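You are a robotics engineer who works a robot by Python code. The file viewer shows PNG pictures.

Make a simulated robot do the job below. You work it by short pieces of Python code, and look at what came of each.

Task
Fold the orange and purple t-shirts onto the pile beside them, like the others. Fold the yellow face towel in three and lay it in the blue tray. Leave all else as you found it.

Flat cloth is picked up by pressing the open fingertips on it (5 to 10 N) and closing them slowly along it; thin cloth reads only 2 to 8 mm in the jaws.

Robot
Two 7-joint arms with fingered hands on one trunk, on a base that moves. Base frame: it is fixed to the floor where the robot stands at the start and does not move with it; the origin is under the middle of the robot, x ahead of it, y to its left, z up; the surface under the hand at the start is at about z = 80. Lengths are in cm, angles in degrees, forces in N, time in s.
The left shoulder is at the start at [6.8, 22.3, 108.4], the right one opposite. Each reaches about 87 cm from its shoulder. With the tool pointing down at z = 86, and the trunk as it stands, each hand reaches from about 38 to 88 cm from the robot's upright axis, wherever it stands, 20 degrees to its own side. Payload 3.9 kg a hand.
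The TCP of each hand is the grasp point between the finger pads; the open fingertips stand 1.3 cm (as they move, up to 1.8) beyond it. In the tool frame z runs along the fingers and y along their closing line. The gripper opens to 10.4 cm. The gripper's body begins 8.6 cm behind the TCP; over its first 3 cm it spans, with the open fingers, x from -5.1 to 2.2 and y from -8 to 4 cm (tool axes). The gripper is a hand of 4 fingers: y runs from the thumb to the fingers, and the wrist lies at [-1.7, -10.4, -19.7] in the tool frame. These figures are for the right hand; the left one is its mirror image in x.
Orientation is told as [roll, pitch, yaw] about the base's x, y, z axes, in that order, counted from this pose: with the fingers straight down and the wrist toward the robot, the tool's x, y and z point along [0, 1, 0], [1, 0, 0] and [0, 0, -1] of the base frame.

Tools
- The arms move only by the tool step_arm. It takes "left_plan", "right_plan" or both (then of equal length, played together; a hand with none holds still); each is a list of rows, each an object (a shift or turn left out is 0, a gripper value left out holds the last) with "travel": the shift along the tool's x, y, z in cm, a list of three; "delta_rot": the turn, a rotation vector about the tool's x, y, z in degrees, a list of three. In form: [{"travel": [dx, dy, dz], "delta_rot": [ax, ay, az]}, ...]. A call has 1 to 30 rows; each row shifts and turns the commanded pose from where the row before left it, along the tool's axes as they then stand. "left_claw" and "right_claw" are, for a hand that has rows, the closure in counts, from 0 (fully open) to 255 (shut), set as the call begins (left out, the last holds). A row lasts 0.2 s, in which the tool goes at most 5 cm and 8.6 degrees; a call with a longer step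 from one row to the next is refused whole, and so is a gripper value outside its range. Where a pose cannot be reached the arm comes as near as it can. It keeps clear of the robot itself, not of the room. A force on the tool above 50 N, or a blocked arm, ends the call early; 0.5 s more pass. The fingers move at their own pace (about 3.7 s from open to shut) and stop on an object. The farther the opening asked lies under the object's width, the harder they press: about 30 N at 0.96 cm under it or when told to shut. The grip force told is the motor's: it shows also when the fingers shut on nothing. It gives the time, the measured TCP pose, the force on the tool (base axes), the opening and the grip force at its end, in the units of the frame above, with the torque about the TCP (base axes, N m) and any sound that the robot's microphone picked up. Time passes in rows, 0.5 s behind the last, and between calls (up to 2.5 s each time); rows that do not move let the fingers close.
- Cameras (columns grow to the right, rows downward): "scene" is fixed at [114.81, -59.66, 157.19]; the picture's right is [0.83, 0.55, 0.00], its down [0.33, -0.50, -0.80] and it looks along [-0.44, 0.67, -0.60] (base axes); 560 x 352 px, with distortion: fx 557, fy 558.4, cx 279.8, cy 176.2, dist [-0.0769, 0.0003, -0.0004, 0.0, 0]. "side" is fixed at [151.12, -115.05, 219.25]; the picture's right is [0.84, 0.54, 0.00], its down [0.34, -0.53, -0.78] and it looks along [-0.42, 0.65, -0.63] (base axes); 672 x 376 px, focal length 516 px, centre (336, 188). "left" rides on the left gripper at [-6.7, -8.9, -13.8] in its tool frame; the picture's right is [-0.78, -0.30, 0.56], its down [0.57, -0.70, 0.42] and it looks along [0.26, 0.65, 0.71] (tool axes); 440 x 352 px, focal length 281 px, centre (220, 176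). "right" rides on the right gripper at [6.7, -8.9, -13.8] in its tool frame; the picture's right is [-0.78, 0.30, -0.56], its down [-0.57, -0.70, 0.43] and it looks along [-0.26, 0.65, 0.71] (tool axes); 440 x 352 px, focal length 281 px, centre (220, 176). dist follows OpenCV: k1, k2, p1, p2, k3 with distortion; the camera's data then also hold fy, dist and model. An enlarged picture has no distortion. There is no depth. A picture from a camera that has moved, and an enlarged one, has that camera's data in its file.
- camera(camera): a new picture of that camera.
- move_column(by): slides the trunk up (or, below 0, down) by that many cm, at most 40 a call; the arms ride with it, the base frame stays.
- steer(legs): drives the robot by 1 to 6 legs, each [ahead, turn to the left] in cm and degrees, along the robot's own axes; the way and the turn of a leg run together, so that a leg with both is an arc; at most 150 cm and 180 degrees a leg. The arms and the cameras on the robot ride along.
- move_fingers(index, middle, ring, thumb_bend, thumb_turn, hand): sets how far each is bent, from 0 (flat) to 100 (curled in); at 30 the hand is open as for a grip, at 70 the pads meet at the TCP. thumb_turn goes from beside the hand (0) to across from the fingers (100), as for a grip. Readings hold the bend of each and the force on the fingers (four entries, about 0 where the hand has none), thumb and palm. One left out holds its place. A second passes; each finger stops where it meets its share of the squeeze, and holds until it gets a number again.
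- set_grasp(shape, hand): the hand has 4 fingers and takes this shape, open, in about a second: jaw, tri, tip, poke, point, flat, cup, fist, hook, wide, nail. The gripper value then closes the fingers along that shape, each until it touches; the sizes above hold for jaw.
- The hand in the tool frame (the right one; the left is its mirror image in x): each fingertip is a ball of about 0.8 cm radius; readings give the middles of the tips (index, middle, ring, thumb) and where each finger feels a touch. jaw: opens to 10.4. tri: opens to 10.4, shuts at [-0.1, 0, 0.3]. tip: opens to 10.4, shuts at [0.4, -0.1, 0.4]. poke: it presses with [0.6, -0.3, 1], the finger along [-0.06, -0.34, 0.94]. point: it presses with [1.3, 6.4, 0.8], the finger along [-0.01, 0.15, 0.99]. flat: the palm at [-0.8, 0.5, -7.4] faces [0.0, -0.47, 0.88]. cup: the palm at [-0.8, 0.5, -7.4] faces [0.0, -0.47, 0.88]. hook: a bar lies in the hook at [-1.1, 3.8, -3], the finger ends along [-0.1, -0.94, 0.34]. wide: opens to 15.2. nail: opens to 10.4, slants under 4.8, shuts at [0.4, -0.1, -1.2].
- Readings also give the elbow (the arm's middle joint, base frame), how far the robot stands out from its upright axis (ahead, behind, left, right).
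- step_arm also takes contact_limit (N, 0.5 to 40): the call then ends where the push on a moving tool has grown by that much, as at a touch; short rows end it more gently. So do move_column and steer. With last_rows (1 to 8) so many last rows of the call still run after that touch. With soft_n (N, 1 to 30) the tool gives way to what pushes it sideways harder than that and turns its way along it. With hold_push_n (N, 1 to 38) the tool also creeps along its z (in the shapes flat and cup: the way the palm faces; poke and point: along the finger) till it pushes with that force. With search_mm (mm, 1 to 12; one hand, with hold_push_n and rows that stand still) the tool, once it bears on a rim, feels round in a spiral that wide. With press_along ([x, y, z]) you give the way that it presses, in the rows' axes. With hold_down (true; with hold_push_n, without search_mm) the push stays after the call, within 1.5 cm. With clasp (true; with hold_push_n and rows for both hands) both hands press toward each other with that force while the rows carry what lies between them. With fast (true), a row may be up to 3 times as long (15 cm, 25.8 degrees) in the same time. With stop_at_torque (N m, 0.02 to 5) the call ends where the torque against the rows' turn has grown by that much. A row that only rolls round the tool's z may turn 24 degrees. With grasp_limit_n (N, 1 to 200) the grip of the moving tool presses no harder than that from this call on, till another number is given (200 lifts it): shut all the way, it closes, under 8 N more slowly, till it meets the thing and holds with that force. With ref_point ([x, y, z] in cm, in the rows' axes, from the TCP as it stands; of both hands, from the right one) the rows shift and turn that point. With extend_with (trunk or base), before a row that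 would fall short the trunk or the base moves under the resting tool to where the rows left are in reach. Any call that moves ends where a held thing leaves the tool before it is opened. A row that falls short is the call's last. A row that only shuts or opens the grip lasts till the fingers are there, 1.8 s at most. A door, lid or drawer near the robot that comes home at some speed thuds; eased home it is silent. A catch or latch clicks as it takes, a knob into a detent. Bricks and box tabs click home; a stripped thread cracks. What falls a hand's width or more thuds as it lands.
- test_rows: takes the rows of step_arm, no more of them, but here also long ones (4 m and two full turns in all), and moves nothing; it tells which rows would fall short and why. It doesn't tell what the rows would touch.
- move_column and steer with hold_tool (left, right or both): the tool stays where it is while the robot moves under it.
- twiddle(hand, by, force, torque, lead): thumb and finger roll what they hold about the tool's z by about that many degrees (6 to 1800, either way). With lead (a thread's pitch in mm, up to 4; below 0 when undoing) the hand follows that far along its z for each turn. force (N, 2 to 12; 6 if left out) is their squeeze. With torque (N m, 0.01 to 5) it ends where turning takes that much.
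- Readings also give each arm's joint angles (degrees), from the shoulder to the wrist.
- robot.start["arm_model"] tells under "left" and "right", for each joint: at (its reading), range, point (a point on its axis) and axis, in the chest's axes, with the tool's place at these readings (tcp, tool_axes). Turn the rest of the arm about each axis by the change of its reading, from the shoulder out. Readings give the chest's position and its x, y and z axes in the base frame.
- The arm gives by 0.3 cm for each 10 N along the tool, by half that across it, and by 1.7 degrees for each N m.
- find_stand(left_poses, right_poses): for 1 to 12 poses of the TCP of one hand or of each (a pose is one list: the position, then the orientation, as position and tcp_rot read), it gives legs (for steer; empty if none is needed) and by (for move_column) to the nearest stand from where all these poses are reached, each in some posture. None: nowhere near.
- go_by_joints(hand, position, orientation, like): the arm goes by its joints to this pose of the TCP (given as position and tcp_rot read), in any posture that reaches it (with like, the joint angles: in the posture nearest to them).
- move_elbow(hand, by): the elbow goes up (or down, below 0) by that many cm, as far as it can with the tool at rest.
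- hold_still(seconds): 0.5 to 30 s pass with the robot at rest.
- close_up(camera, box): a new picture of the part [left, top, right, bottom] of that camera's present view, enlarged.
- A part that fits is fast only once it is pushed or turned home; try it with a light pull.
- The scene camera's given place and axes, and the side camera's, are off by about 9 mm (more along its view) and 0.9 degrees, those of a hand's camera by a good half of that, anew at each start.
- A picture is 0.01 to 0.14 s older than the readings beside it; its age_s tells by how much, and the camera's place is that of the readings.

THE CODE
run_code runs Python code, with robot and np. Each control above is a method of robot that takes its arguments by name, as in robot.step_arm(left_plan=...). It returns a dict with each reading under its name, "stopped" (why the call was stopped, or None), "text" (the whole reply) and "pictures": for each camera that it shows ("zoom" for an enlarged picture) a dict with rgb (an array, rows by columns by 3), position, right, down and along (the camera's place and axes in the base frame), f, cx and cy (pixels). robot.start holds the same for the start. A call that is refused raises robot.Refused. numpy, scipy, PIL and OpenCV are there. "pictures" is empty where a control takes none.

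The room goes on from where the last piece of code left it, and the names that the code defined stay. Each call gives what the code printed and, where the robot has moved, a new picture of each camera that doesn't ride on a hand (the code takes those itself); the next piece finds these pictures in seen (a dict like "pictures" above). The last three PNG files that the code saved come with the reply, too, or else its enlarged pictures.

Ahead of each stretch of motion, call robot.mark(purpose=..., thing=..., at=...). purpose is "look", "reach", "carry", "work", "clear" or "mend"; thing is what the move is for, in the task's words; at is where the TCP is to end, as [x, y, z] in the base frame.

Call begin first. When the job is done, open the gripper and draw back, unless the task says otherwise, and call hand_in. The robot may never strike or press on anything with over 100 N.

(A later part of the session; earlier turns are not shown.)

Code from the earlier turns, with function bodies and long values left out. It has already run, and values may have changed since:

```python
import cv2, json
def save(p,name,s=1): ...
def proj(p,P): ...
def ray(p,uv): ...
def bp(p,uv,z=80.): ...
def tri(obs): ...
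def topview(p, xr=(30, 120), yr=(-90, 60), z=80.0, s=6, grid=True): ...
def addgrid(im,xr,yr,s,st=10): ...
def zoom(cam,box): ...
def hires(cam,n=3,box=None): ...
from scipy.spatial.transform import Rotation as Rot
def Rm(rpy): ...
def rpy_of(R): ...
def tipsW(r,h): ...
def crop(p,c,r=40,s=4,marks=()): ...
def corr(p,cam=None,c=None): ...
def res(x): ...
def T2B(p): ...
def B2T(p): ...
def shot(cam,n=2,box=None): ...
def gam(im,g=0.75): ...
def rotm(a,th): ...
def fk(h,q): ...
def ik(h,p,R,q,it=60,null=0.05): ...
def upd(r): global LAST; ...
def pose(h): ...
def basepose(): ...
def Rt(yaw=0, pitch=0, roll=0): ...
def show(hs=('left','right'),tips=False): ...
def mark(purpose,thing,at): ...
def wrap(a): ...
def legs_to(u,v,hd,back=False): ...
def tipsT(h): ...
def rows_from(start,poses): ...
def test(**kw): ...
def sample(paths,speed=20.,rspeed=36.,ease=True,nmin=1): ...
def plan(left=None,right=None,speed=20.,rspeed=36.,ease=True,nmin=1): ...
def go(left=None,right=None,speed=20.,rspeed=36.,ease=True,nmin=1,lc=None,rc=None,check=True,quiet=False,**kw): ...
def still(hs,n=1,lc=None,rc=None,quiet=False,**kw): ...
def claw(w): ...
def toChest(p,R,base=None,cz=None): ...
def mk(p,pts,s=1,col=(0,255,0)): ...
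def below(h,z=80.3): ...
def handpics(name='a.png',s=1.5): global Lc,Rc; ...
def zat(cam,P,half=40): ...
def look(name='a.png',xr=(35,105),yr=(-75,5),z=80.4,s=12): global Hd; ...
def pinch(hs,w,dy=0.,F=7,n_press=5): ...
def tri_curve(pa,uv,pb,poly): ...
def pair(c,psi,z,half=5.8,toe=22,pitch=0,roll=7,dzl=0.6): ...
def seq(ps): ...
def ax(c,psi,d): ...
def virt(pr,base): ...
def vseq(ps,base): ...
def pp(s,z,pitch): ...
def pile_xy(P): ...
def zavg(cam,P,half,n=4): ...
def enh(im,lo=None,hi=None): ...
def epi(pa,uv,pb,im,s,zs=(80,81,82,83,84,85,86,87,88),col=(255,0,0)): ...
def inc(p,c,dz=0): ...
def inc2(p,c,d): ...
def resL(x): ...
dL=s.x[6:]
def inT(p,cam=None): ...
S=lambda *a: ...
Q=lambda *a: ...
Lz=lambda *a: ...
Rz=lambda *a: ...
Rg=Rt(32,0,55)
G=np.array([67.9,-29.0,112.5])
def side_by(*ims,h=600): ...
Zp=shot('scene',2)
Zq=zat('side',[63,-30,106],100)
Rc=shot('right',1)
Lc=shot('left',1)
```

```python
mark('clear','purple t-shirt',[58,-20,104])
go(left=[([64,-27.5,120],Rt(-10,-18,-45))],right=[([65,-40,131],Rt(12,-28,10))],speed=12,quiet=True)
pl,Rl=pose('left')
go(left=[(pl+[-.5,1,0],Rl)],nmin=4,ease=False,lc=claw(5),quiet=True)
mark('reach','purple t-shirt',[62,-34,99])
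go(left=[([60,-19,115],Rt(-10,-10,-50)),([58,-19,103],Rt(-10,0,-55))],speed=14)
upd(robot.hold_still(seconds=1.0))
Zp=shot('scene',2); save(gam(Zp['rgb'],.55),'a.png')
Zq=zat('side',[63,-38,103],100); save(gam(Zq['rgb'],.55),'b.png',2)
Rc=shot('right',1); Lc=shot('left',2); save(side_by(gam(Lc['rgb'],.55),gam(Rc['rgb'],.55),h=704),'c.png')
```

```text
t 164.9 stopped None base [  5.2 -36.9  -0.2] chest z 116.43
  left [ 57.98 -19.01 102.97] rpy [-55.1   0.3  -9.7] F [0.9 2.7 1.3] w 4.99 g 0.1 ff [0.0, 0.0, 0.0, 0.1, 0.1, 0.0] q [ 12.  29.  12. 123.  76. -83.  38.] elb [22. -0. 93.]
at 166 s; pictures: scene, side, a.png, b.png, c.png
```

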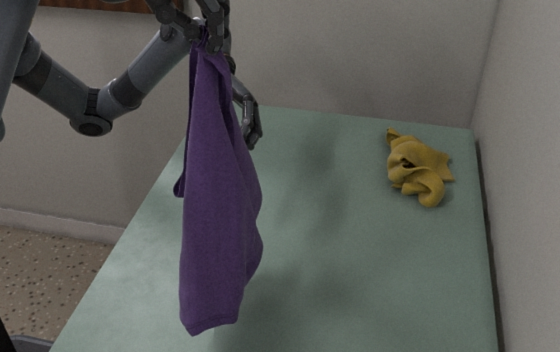

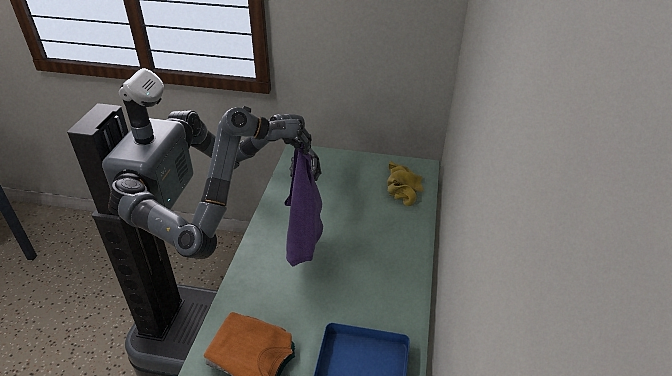

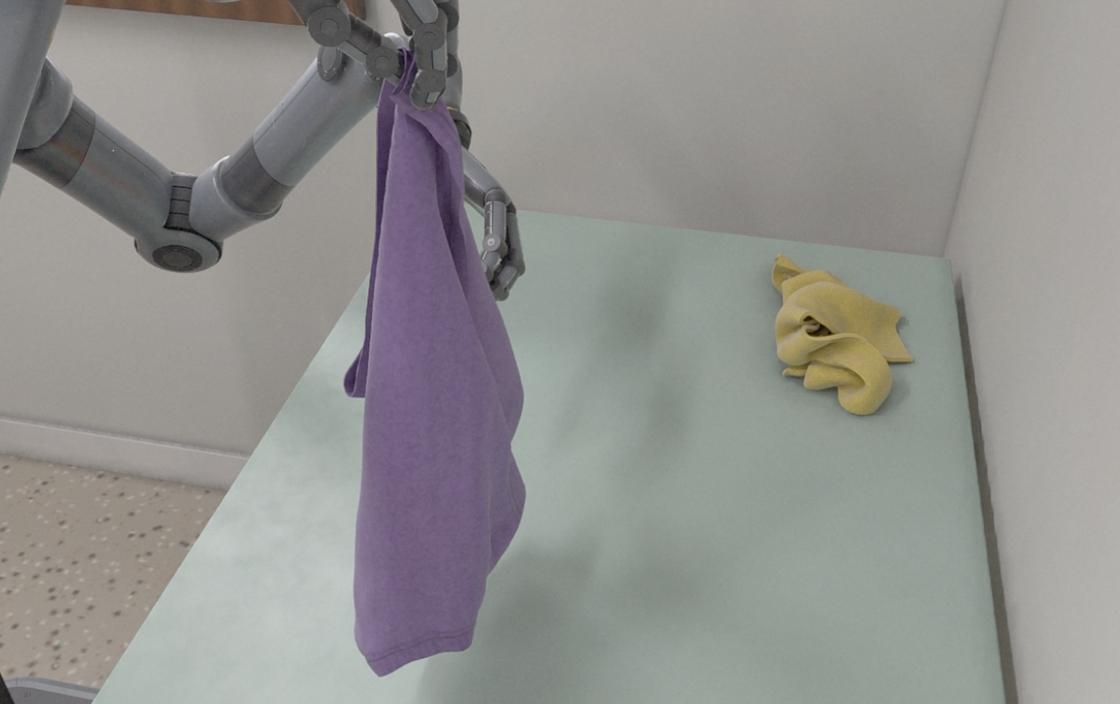

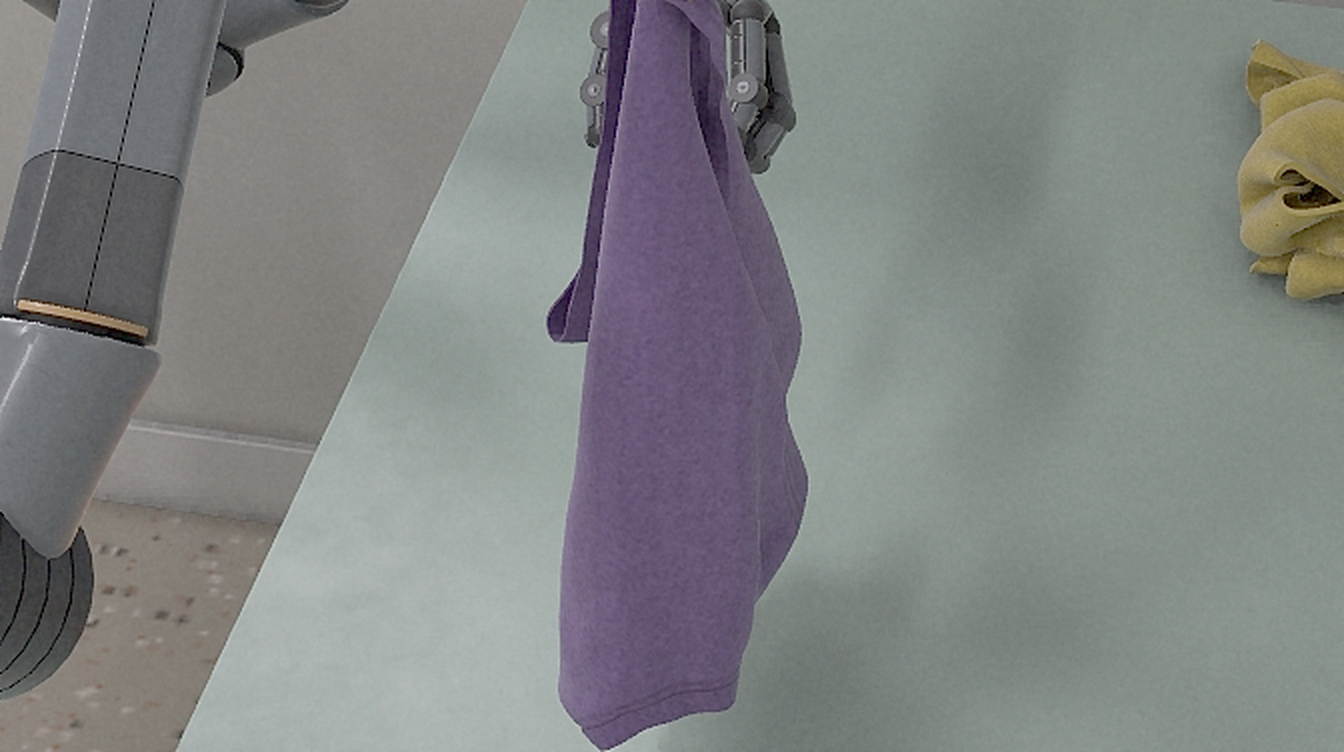

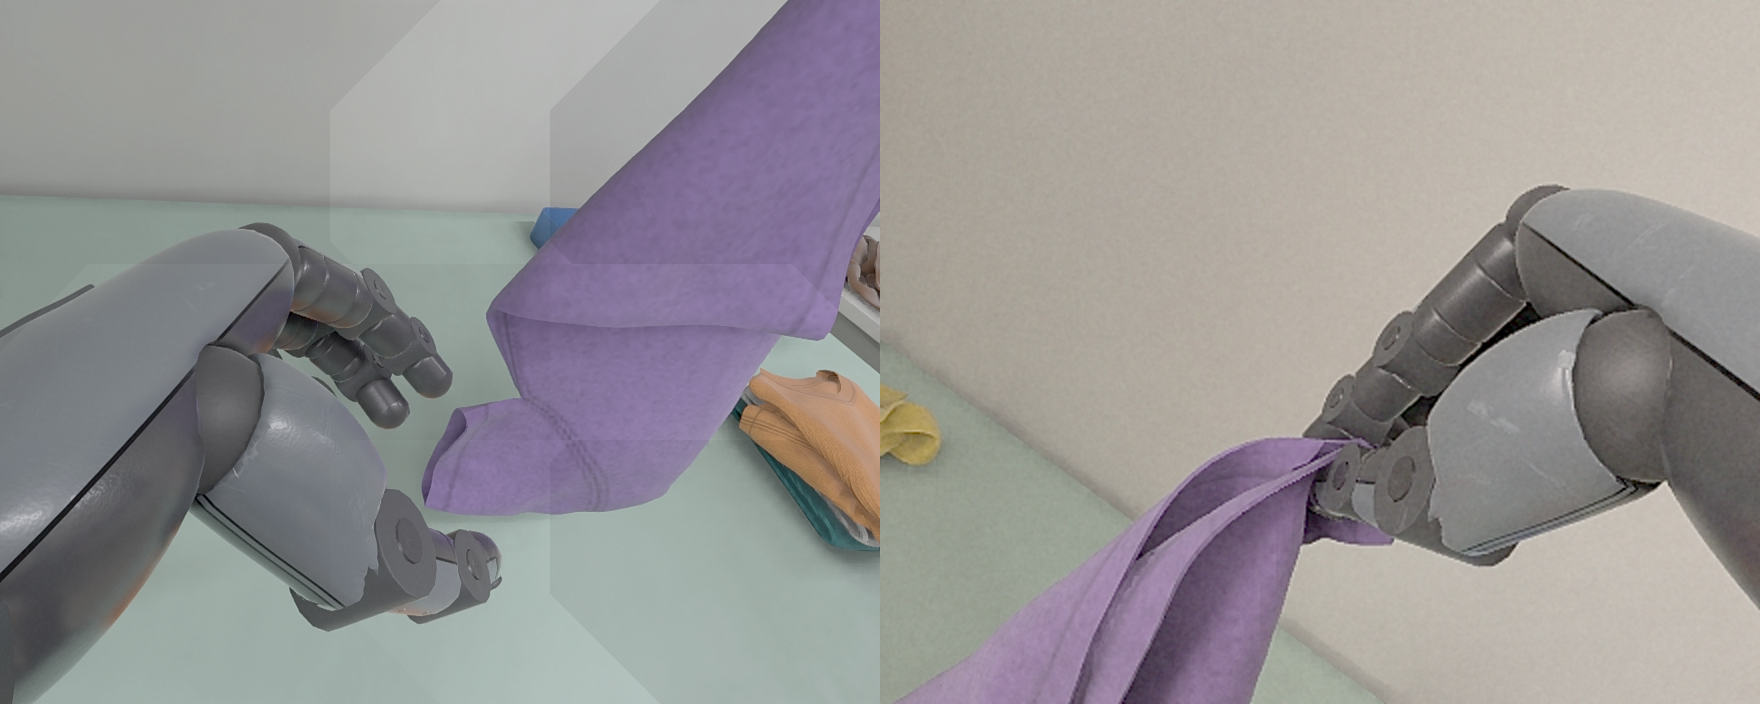

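```python
X,e=tri([(Zp,(350,394)),(Zq,np.array((555,340))/2),(Lc,(826,338))]); print(X,e)
print('seam bend',tri([(Zp,(523,395)),(Zq,np.array((801,335))/2),(Lc,(488,312))]))
Zl=zavg('left',X+[1,0,1],50,2); save(enh(Zl['rgb']),'a.png',2.2)
Zp2=zavg('scene',X+[0,0,2],40,2); save(enh(Zp2['rgb']),'b.png',2)
```

```text
[ 57.53 -40.29 106.46] [0.17404979464432999, 0.21031119280585706, 0.38371542169989775]
seam bend (array([ 67.85, -29.75,  99.66]), [0.13662396429055282, 0.13091734406277958, 0.12908414453843214])
at 166 s; pictures: a.png, b.png
```

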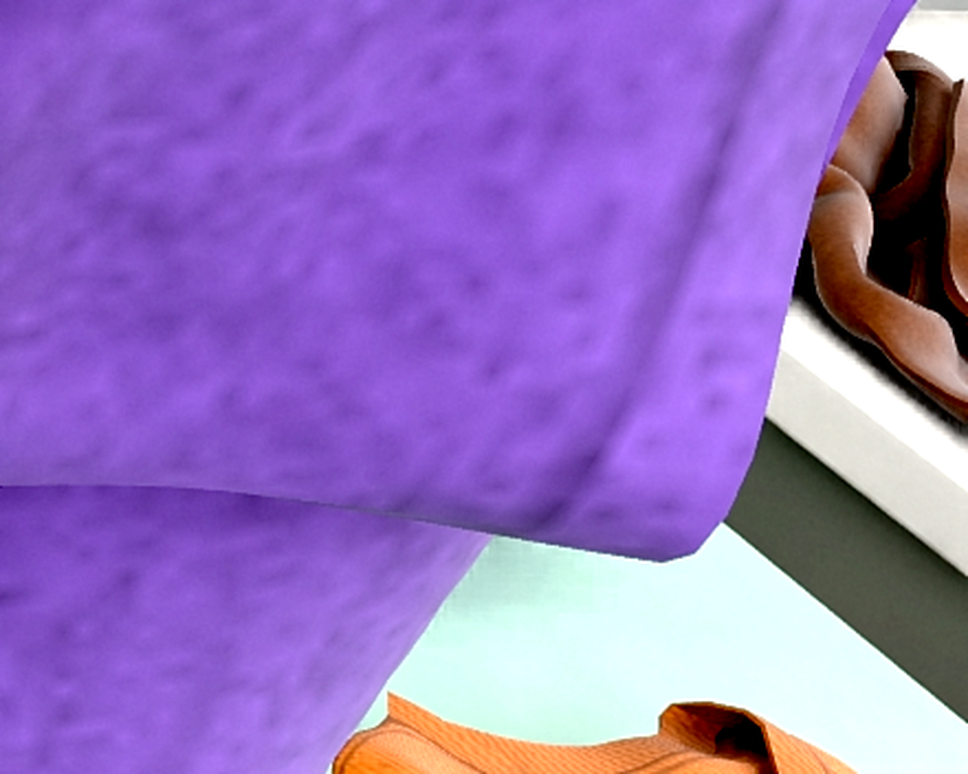

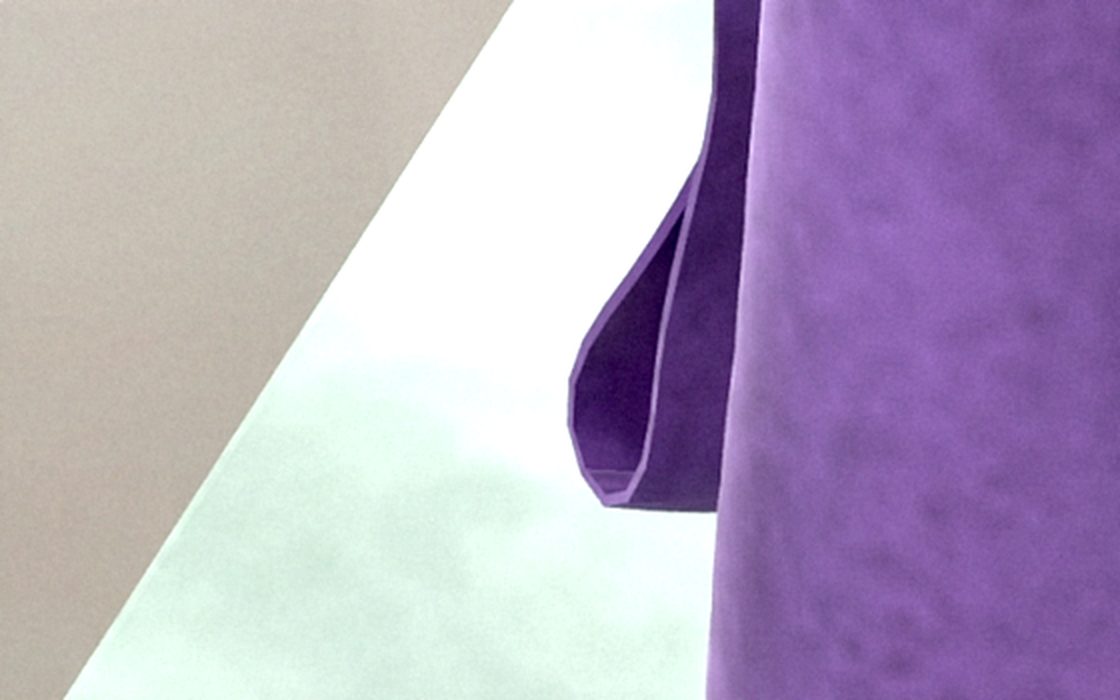

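```python
pr,Rr=pose('right'); off=np.array([57.6,-40.3,106.5])-pr
def trial(rp,dyaw,lyaw,lroll,lpitch=0):
    Z=Rot.from_euler('z',dyaw,degrees=True).as_matrix(); c=np.array(rp)+Z@off; Rl=Rt(lyaw,lpitch,lroll)
    a=dict(left_plan=rows_from(pose('left'),[(np.array([54,-22,106]),Rt((lyaw-10)/2,0,(lroll-55)/2)),(c-7*Rl[:,2],Rl),(c,Rl)]),right_plan=rows_from(pose('right'),[(np.array(rp,float),Z@Rr)]*3))
    t=robot.test_rows(**a)['text'].split('\n')[0]; print(rp,dyaw,lyaw,lroll,np.round(c,1),t[:230])
for rp in ([70,-38,131],[72,-45,131],[66,-34,131]):
    trial(rp,-35,65,-55); trial(rp,-50,55,-55); trial(rp,-25,-65,25)
# where the other drape's near boundary is
print(tri_curve(Zp,(360,480),Lc,[(860,230),(780,340),(720,420),(665,495)]),tri_curve(Zp,(364,400),Lc,[(900,170),(860,230),(780,340),(720,420),(665,495)]))
```

```text
[70, -38, 131] -35 65 -55 [ 63.8 -34.  106.5] left hand would fall short: row 1, 2, 3 (row 1: joint 4 at its end (1 is at the shoulder); short by 0.3 cm and 2.0 degrees; another posture of the arm reaches the last pose; with extend_with the robot looks for a place from which 
[70, -38, 131] -50 55 -55 [ 65.  -32.5 106.5] left hand would fall short: row 2, 3 (row 2: joint 1, 4, 7 at its end (1 is at the shoulder); short by 4.4 cm and 14.0 degrees; another posture of the arm reaches the last pose; with extend_with the robot looks for a place from wh
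[70, -38, 131] -25 -65 25 [ 63.2 -35.1 106.5] every row is in reach
[72, -45, 131] -35 65 -55 [ 65.8 -41.  106.5] left hand would fall short: row 1, 2, 3 (row 1: joint 4 at its end (1 is at the shoulder); short by 0.3 cm and 2.0 degrees; another posture of the arm reaches the last pose; with extend_with the robot looks for a place from which 
[72, -45, 131] -50 55 -55 [ 67.  -39.5 106.5] left hand would fall short: row 2, 3 (row 2: joint 1, 4, 7 at its end (1 is at the shoulder); short by 9.7 cm and 18.0 degrees; another posture of the arm reaches the last pose; with extend_with the robot looks for a place from wh
[72, -45, 131] -25 -65 25 [ 65.2 -42.1 106.5] every row is in reach
[66, -34, 131] -35 65 -55 [ 59.8 -30.  106.5] left hand would fall short: row 1, 2, 3 (row 1: joint 4 at its end (1 is at the shoulder); short by 0.3 cm and 2.0 degrees; another posture of the arm reaches the last pose; with extend_with the robot looks for a place from which 
[66, -34, 131] -50 55 -55 [ 61.  -28.5 106.5] left hand would fall short: row 2, 3 (row 2: joint 1, 4 at its end (1 is at the shoulder); short by 5.0 cm and 28.0 degrees; another posture of the arm reaches the last pose; with extend_with the robot looks for a place from which
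[66, -34, 131] -25 -65 25 [ 59.2 -31.1 106.5] every row is in reach
(array([ 59.9, -45.2, 103.1]), 0.04, array([780., 340.])) (array([ 58.3, -39.4, 105.4]), 0.01, array([780., 340.]))
at 166 s; pictures: scene, side
```

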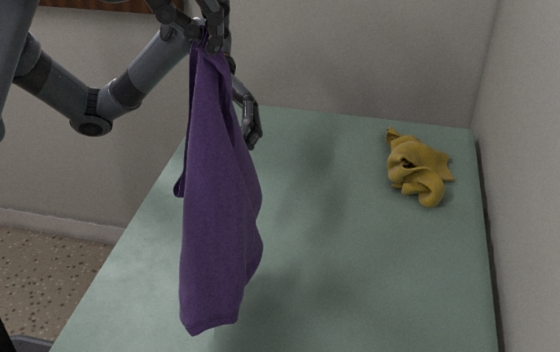

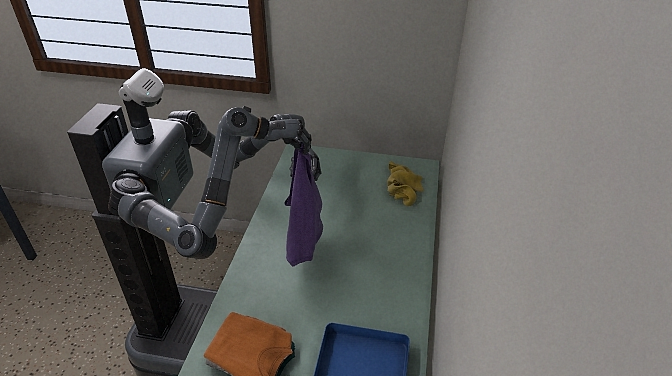

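```python
def trial(rp,dyaw,lyaw,lroll,lpitch=0):
    Z=Rot.from_euler('z',dyaw,degrees=True).as_matrix(); c=np.array(rp)+Z@off; Rl=Rt(lyaw,lpitch,lroll)
    a=dict(left_plan=rows_from(pose('left'),[(c-12*Rl[:,2]+[0,4,0],Rt(lyaw-20,0,lroll)),(c-6*Rl[:,2],Rl),(c,Rl)]),right_plan=rows_from(pose('right'),[(np.array(rp,float),Z@Rr)]*3))
    t=robot.test_rows(**a)['text'].split('\n')[0]; print(rp,dyaw,lyaw,lroll,np.round(c,1),t[:200])
for rp in ([78,-38,130],[80,-32,130],[80,-44,130]):
    trial(rp,-45,65,-55); trial(rp,-55,55,-55); trial(rp,-65,50,-55)
```

```text
[78, -38, 130] -45 65 -55 [ 72.6 -33.  105.5] every row is in reach
[78, -38, 130] -55 55 -55 [ 73.5 -32.1 105.5] every row is in reach
[78, -38, 130] -65 50 -55 [ 74.6 -31.4 105.5] every row is in reach
[80, -32, 130] -45 65 -55 [ 74.6 -27.  105.5] every row is in reach
[80, -32, 130] -55 55 -55 [ 75.5 -26.1 105.5] right hand would fall short: row 1, 2, 3 (row 1: the arm is stretched; short by 0.5 cm and 1.0 degrees; the last pose is in reach with the trunk moved by 5.0 cm; with extend_with the robot looks for a
[80, -32, 130] -65 50 -55 [ 76.6 -25.4 105.5] right hand would fall short: row 1, 2, 3 (row 1: the arm is stretched; short by 1.7 cm and 6.0 degrees; the last pose is in reach with the trunk moved by 15.0 cm; with extend_with the robot looks for 
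[80, -44, 130] -45 65 -55 [ 74.6 -39.  105.5] every row is in reach
[80, -44, 130] -55 55 -55 [ 75.5 -38.1 105.5] every row is in reach
[80, -44, 130] -65 50 -55 [ 76.6 -37.4 105.5] every row is in reach
at 166 s; pictures: scene, side
```

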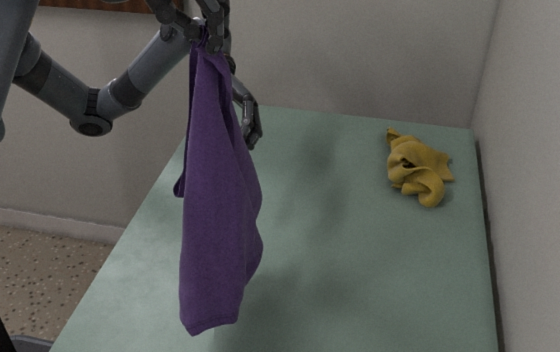

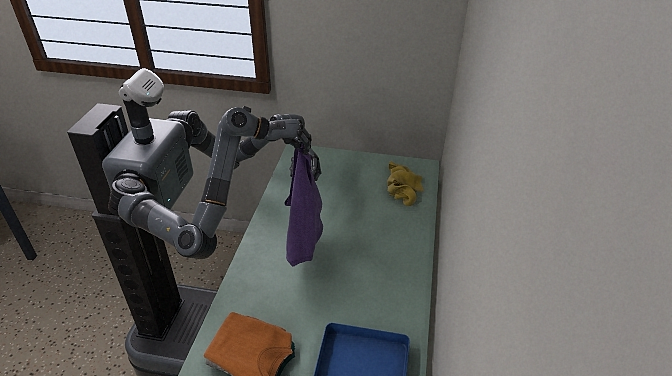

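```python
Z=Rot.from_euler('z',-65,degrees=True).as_matrix(); rp=np.array([78,-38,130.]); c=rp+Z@off; Rl=Rt(45,0,-55)
mark('reach','purple t-shirt',c)
go(left=[(c-11*Rl[:,2]+[0,2,-1.5],Rt(38,0,-55))],right=[(rp,Z@Rr)],rspeed=26)
upd(robot.hold_still(seconds=.8))
Zp=shot('scene',2); save(gam(Zp['rgb'],.55),'a.png')
Zq=zat('side',[75,-36,103],100); save(gam(Zq['rgb'],.55),'b.png',2)
Lc=shot('left',3); save(gam(Lc['rgb'],.55),'c.png')
```

```text
t 170.3 stopped None base [  5.2 -36.9  -0.2] chest z 116.43
  left [ 68.2  -23.13 110.24] rpy [-55.   -0.1  37.7] F [-0.2  2.2 -1.8] w 4.99 g 0.0 ff [0.0, 0.1, 0.0, 0.1, 0.0, 0.1] q [ 27.  22. -13. 125.  11. -82.  90.] elb [29. -6. 94.]
  right [ 77.92 -38.08 129.99] rpy [  9.7 -27.7 -52.5] F [-0.6 -1.7 -0.7] w 0.0 g 29.8 ff [0.1, 0.1, 0.1, 0.0, 0.1, 0.0] q [ 107.    8.  -58.   39.   22. -104.   86.] elb [ 41. -49. 126.]
at 172 s; pictures: scene, side, a.png, b.png, c.png
```

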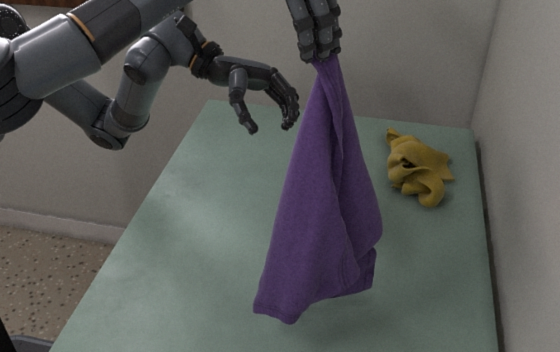

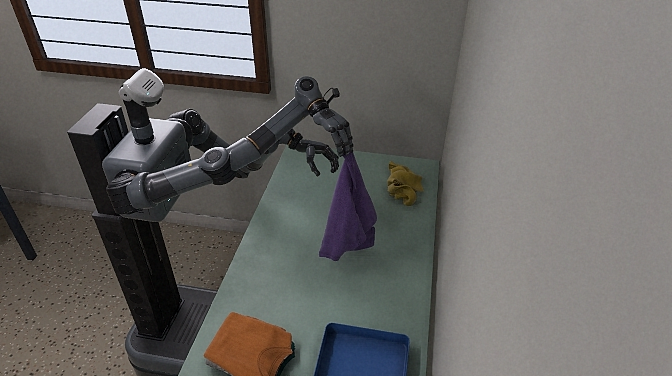

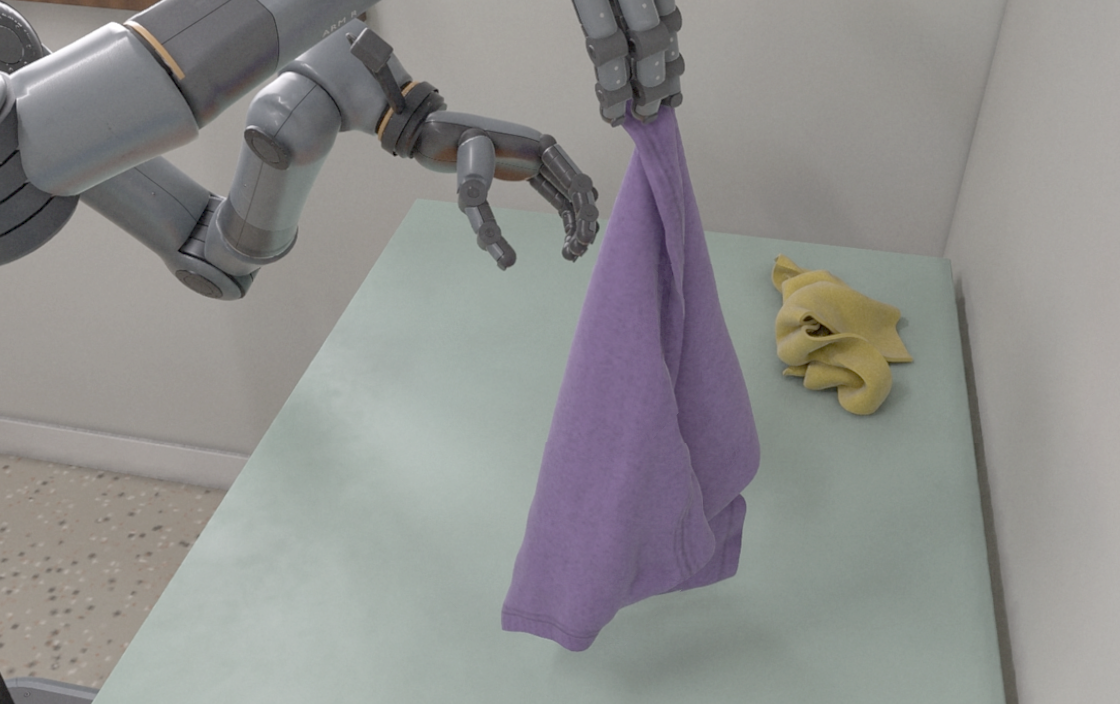

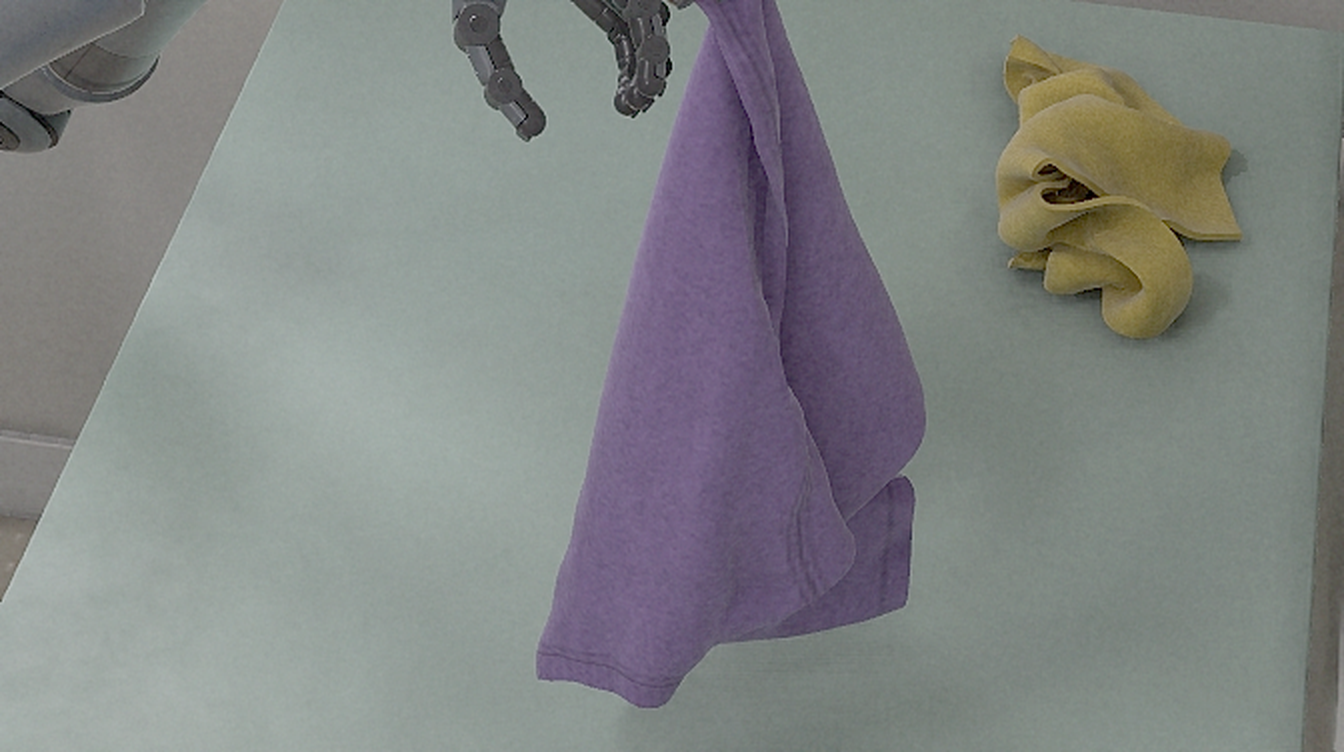

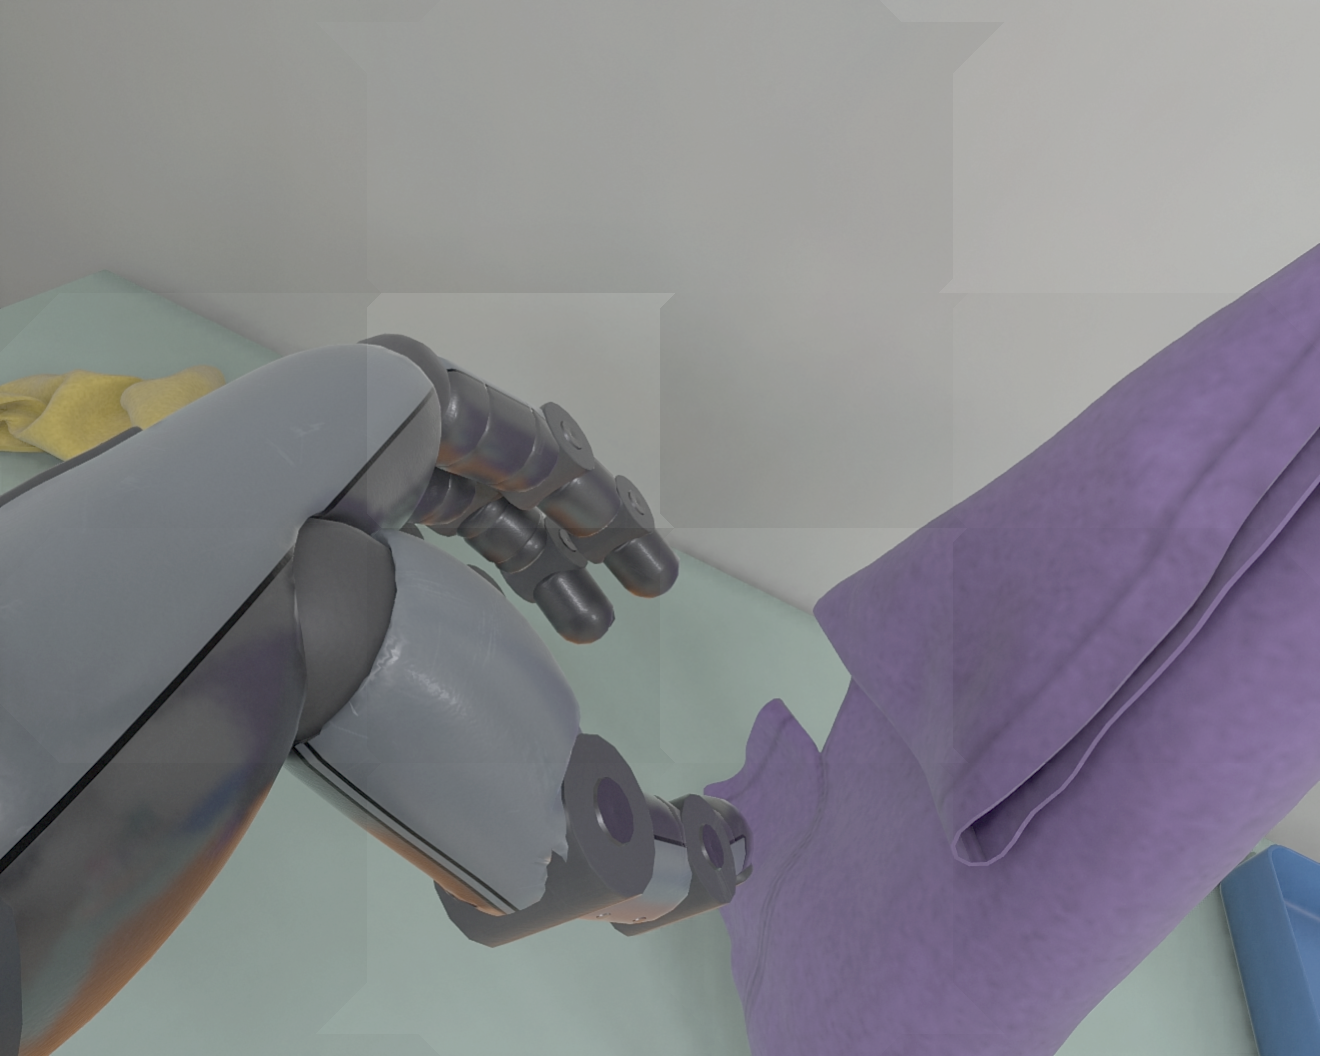

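```python
La=Lc; d=ray(La,(966,861)); t=(c-La['position'])@d; print('on ray',La['position']+t*d,'pred',c,'t',t)
c1=La['position']+t*d
Rl=Rt(55,0,-55)
go(left=[(c1+[0,0,1.0]-5*Rl[:,2],Rl)],speed=8,lc=claw(5.5))
Lc=shot('left',3); save(gam(Lc['rgb'],.55),'c.png')
```

```text
on ray [ 72.28 -33.96 104.96] pred [ 74.63 -31.4  105.48] t 27.772063750746888
t 174.1 stopped None base [  5.2 -36.9  -0.2] chest z 116.43
  left [ 68.97 -31.58 108.82] rpy [-55.    0.   54.8] F [-0.1  1.8 -2.6] w 5.34 g 0.2 ff [0.0, 0.0, 0.0, 0.0, 0.1, 0.0] q [ 35.  11. -31. 114. -17. -92. 111.] elb [ 32. -12.  94.]
at 174 s; pictures: scene, side, c.png
```

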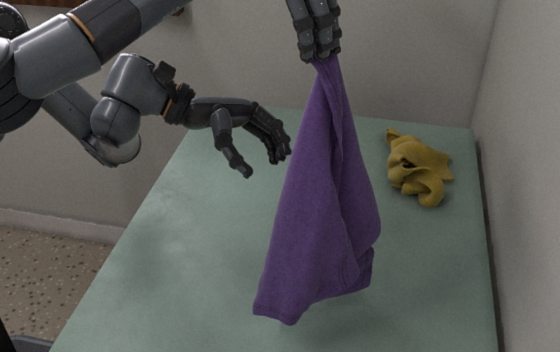

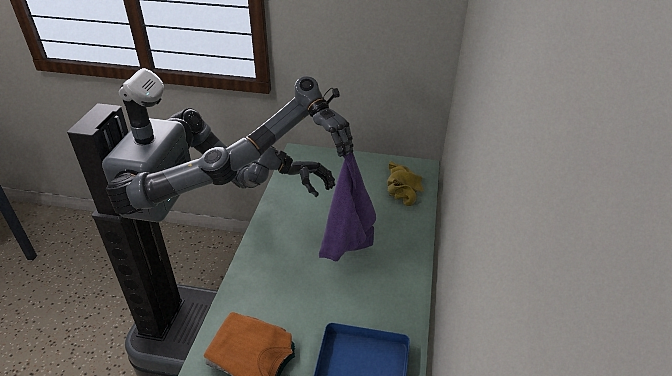

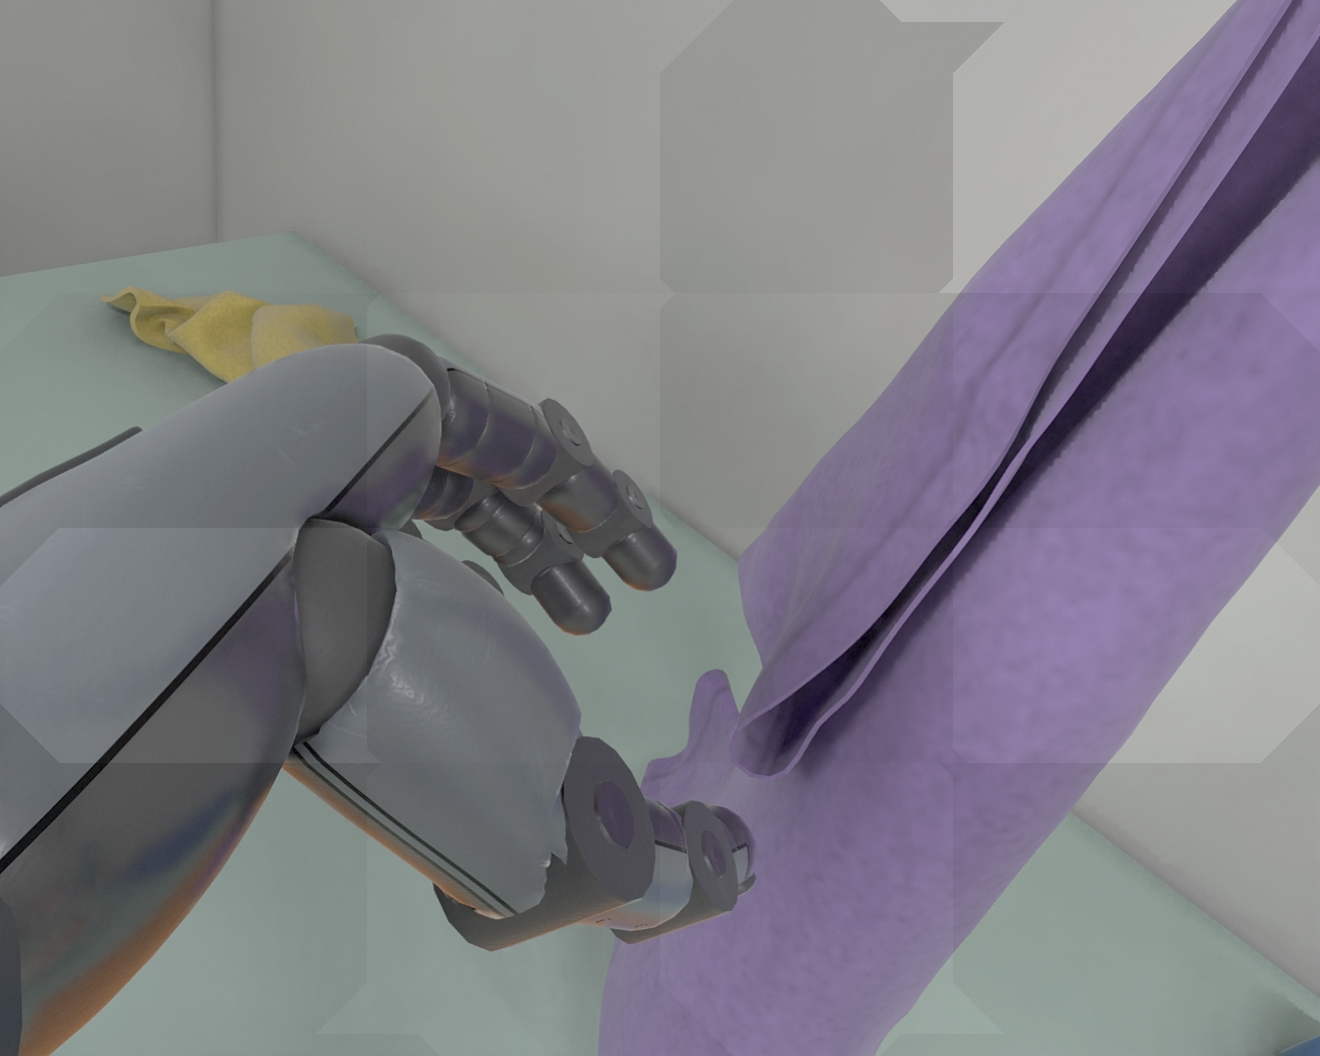

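```python
X,e=tri([(La,(963,860)),(Lc,(742,768))]); print('corner',X,e,np.linalg.norm(X-pose('right')[0]))
print('hem kink',tri([(La,(1212,580)),(Lc,(985,492))]))
print('seam bend',tri([(La,(815,608)),(Lc,(740,565))]))
inner=[(775,772),(830,715),(880,640),(960,545),(1030,440)]
for uv in [(1005,850),(1070,775),(1190,630)]: print(tri_curve(La,uv,Lc,inner))
pl,Rl=pose('left'); print('tool coords',Rl.T@(X-pl))
```

```text
corner [ 72.62 -34.14 104.42] [0.0743967307612261, 0.07439673076120293] 26.48840499716745
hem kink (array([ 75.54, -34.86, 114.22]), [0.4169987867942, 0.41699878679418884])
seam bend (array([ 84.2 , -28.8 , 100.94]), [0.2855167178938692, 0.285516717893841])
(array([ 73. , -35. , 105.3]), 0.01, array([787., 760.]))
(array([ 73.8, -35.1, 108.4]), 0.01, array([855., 678.]))
(array([ 75.1, -35.1, 113.4]), 0.02, array([980., 515.]))
tool coords [1.05 0.01 6.18]
at 174 s; pictures: none, as the robot has not moved
```

```python
Rl=Rt(66,0,-55); G=X-dL-Rl@np.array([1.5,0.1,-1.3])
mark('reach','purple t-shirt',G)
go(left=[(G-4*Rl[:,2],Rl),(G,Rl)],speed=6,lc=claw(3.3))
Lc=shot('left',2); save(gam(Lc['rgb'],.55),'c.png',1.3); save(gam(zat('scene',G,70)['rgb'],.55),'a.png',2)
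```

```text
t 176.0 stopped None base [  5.2 -36.9  -0.2] chest z 116.44
  left [ 74.5  -34.73 104.81] rpy [-55.    0.1  66.1] F [-0.2  1.4 -3.2] w 3.41 g 0.0 ff [0.1, 0.1, 0.0, 0.0, 0.0, 0.1] q [ 45.  11. -40.  93. -19. -92. 131.] elb [ 36. -14.  98.]
at 177 s; pictures: scene, side, c.png, a.png
```

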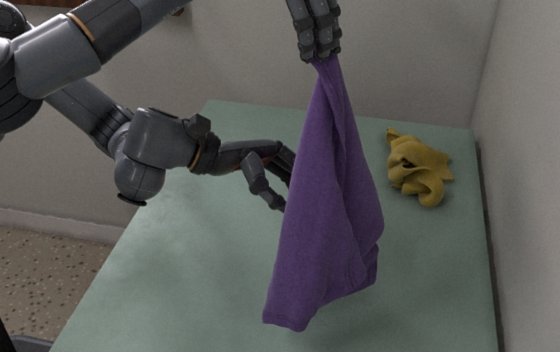

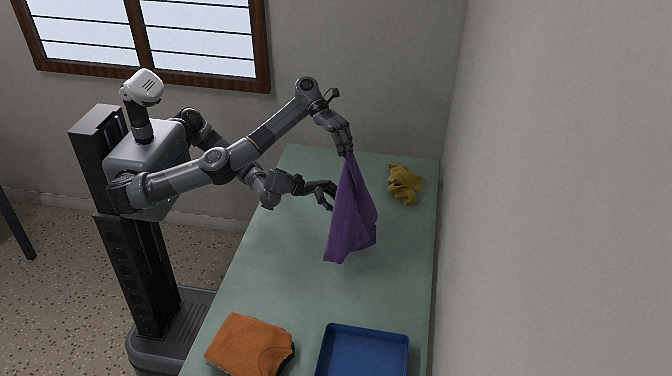

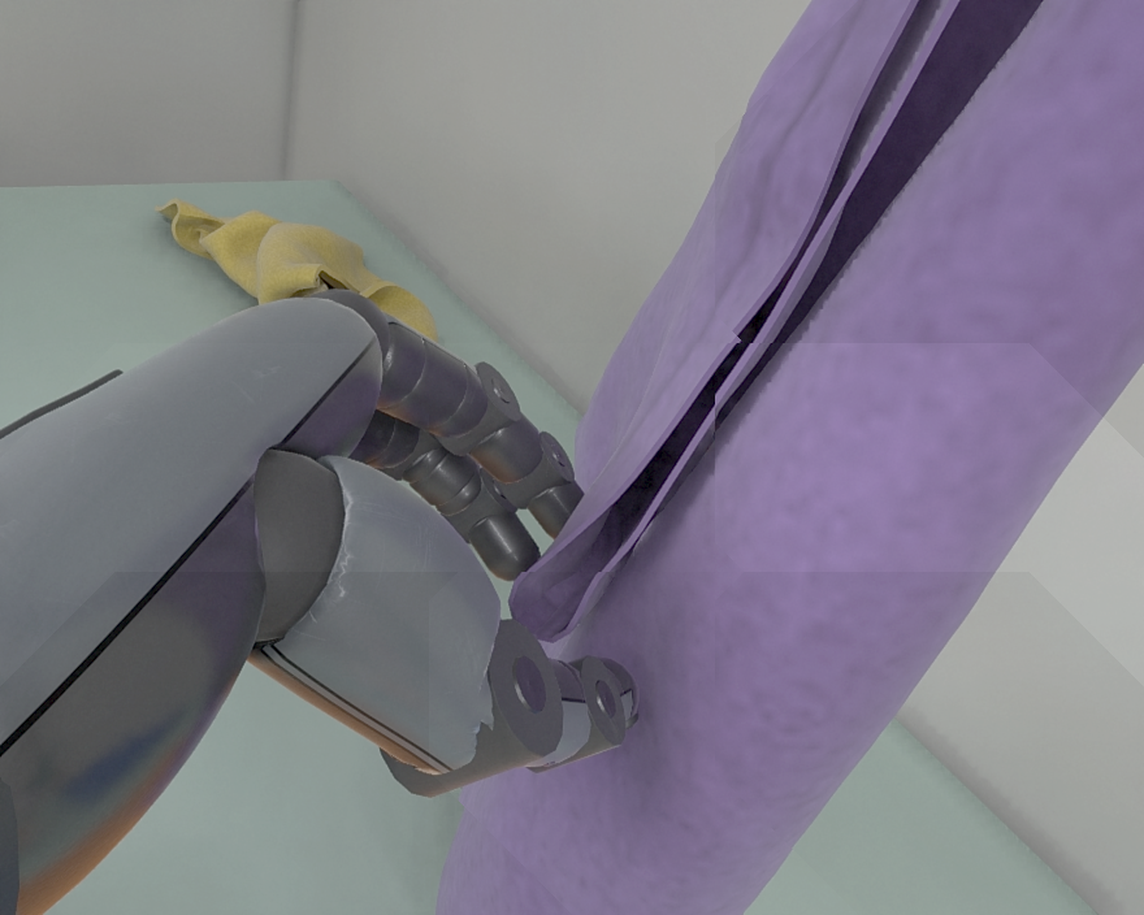

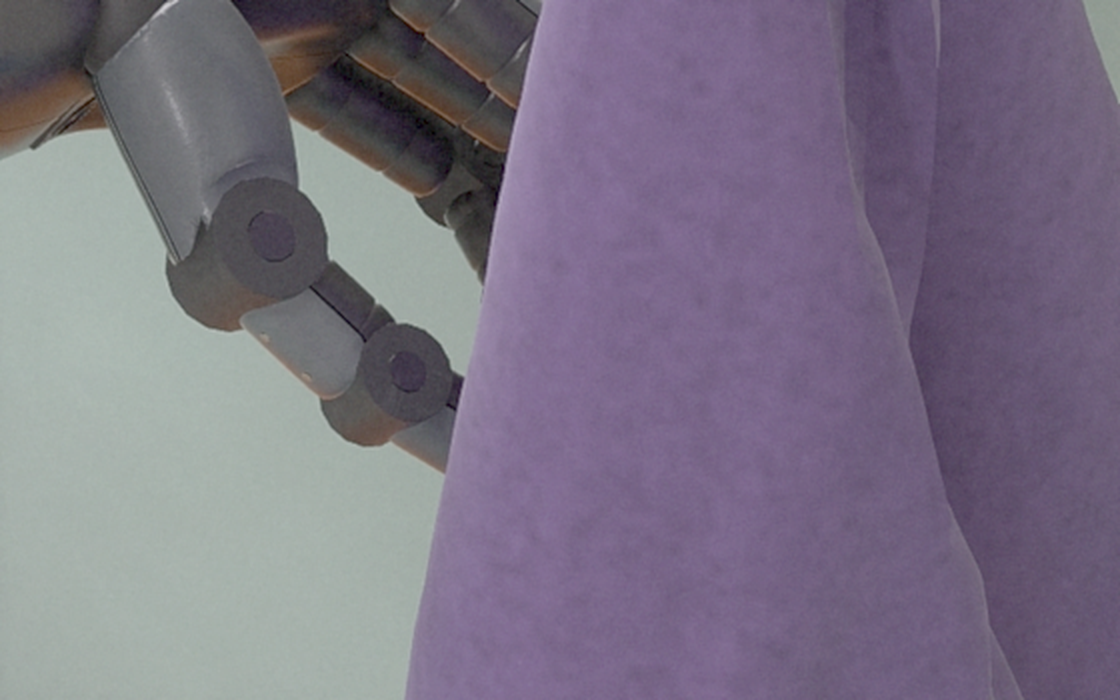

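```python
still(('left',),n=1,lc=255)
mark('work','purple t-shirt',[72,-23,130])
go(left=[([73,-28,108],Rt(48,-4,-50)),([72,-23.5,118],Rt(22,-14,-34)),([72,-23,130.5],Rt(-4,-25,-12))],
   right=[([76.5,-41,130],Rt(-35,-28,9)),([74,-46,130],Rt(-15,-27,8)),([72,-49.3,130],Rt(4,-25,8))],speed=14)
upd(robot.hold_still(seconds=.6))
Zp=shot('scene',2); save(gam(Zp['rgb'],.55),'a.png')
Zq=zat('side',[72,-36,103],100); save(gam(Zq['rgb'],.55),'b.png',2)
Rc=shot('right',1); Lc=shot('left',1); save(side_by(gam(Lc['rgb'],.55),gam(Rc['rgb'],.55),h=540),'c.png')
```

```text
t 180.6 stopped None base [  5.2 -36.9  -0.2] chest z 116.44
  left [ 74.49 -34.74 104.85] rpy [-55.    0.1  66.1] F [-0.2  1.5 -3.2] w 0.0 g 30.0 ff [0.0, 0.0, 0.0, 0.0, 0.1, 0.0] q [ 45.  11. -40.  93. -19. -92. 131.] elb [ 36. -14.  98.]
     tips [[-0.73, 0.8, 0.47], [1.17, -0.1, 0.38], [2.91, 0.04, 0.01], [0.09, -0.41, 0.32]] [66.0, 72.0, 72.0, 70.0, 100.0]
t 183.8 stopped None base [  5.2 -36.9  -0.2] chest z 116.45
  left [ 72.   -23.09 130.57] rpy [-11.9 -25.2  -4.2] F [-0.2  0.6 -1.7] w 0.0 g 29.9 ff [0.0, 0.0, 0.0, 0.0, 0.0, 0.0] q [ 70.  44. -18. 102.  46. -87.  44.] elb [ 40.  -1. 115.]
  right [ 71.92 -49.32 130.02] rpy [  8.2 -25.1   3.4] F [ 0.8 -0.5 -0.6] w 0.0 g 29.9 ff [0.1, 0.0, 0.1, 0.1, 0.0, 0.0] q [ 73.  49. -27. 103.  47. -85.  49.] elb [ 39. -74. 118.]
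at 187 s; pictures: scene, side, a.png, b.png, c.png
```

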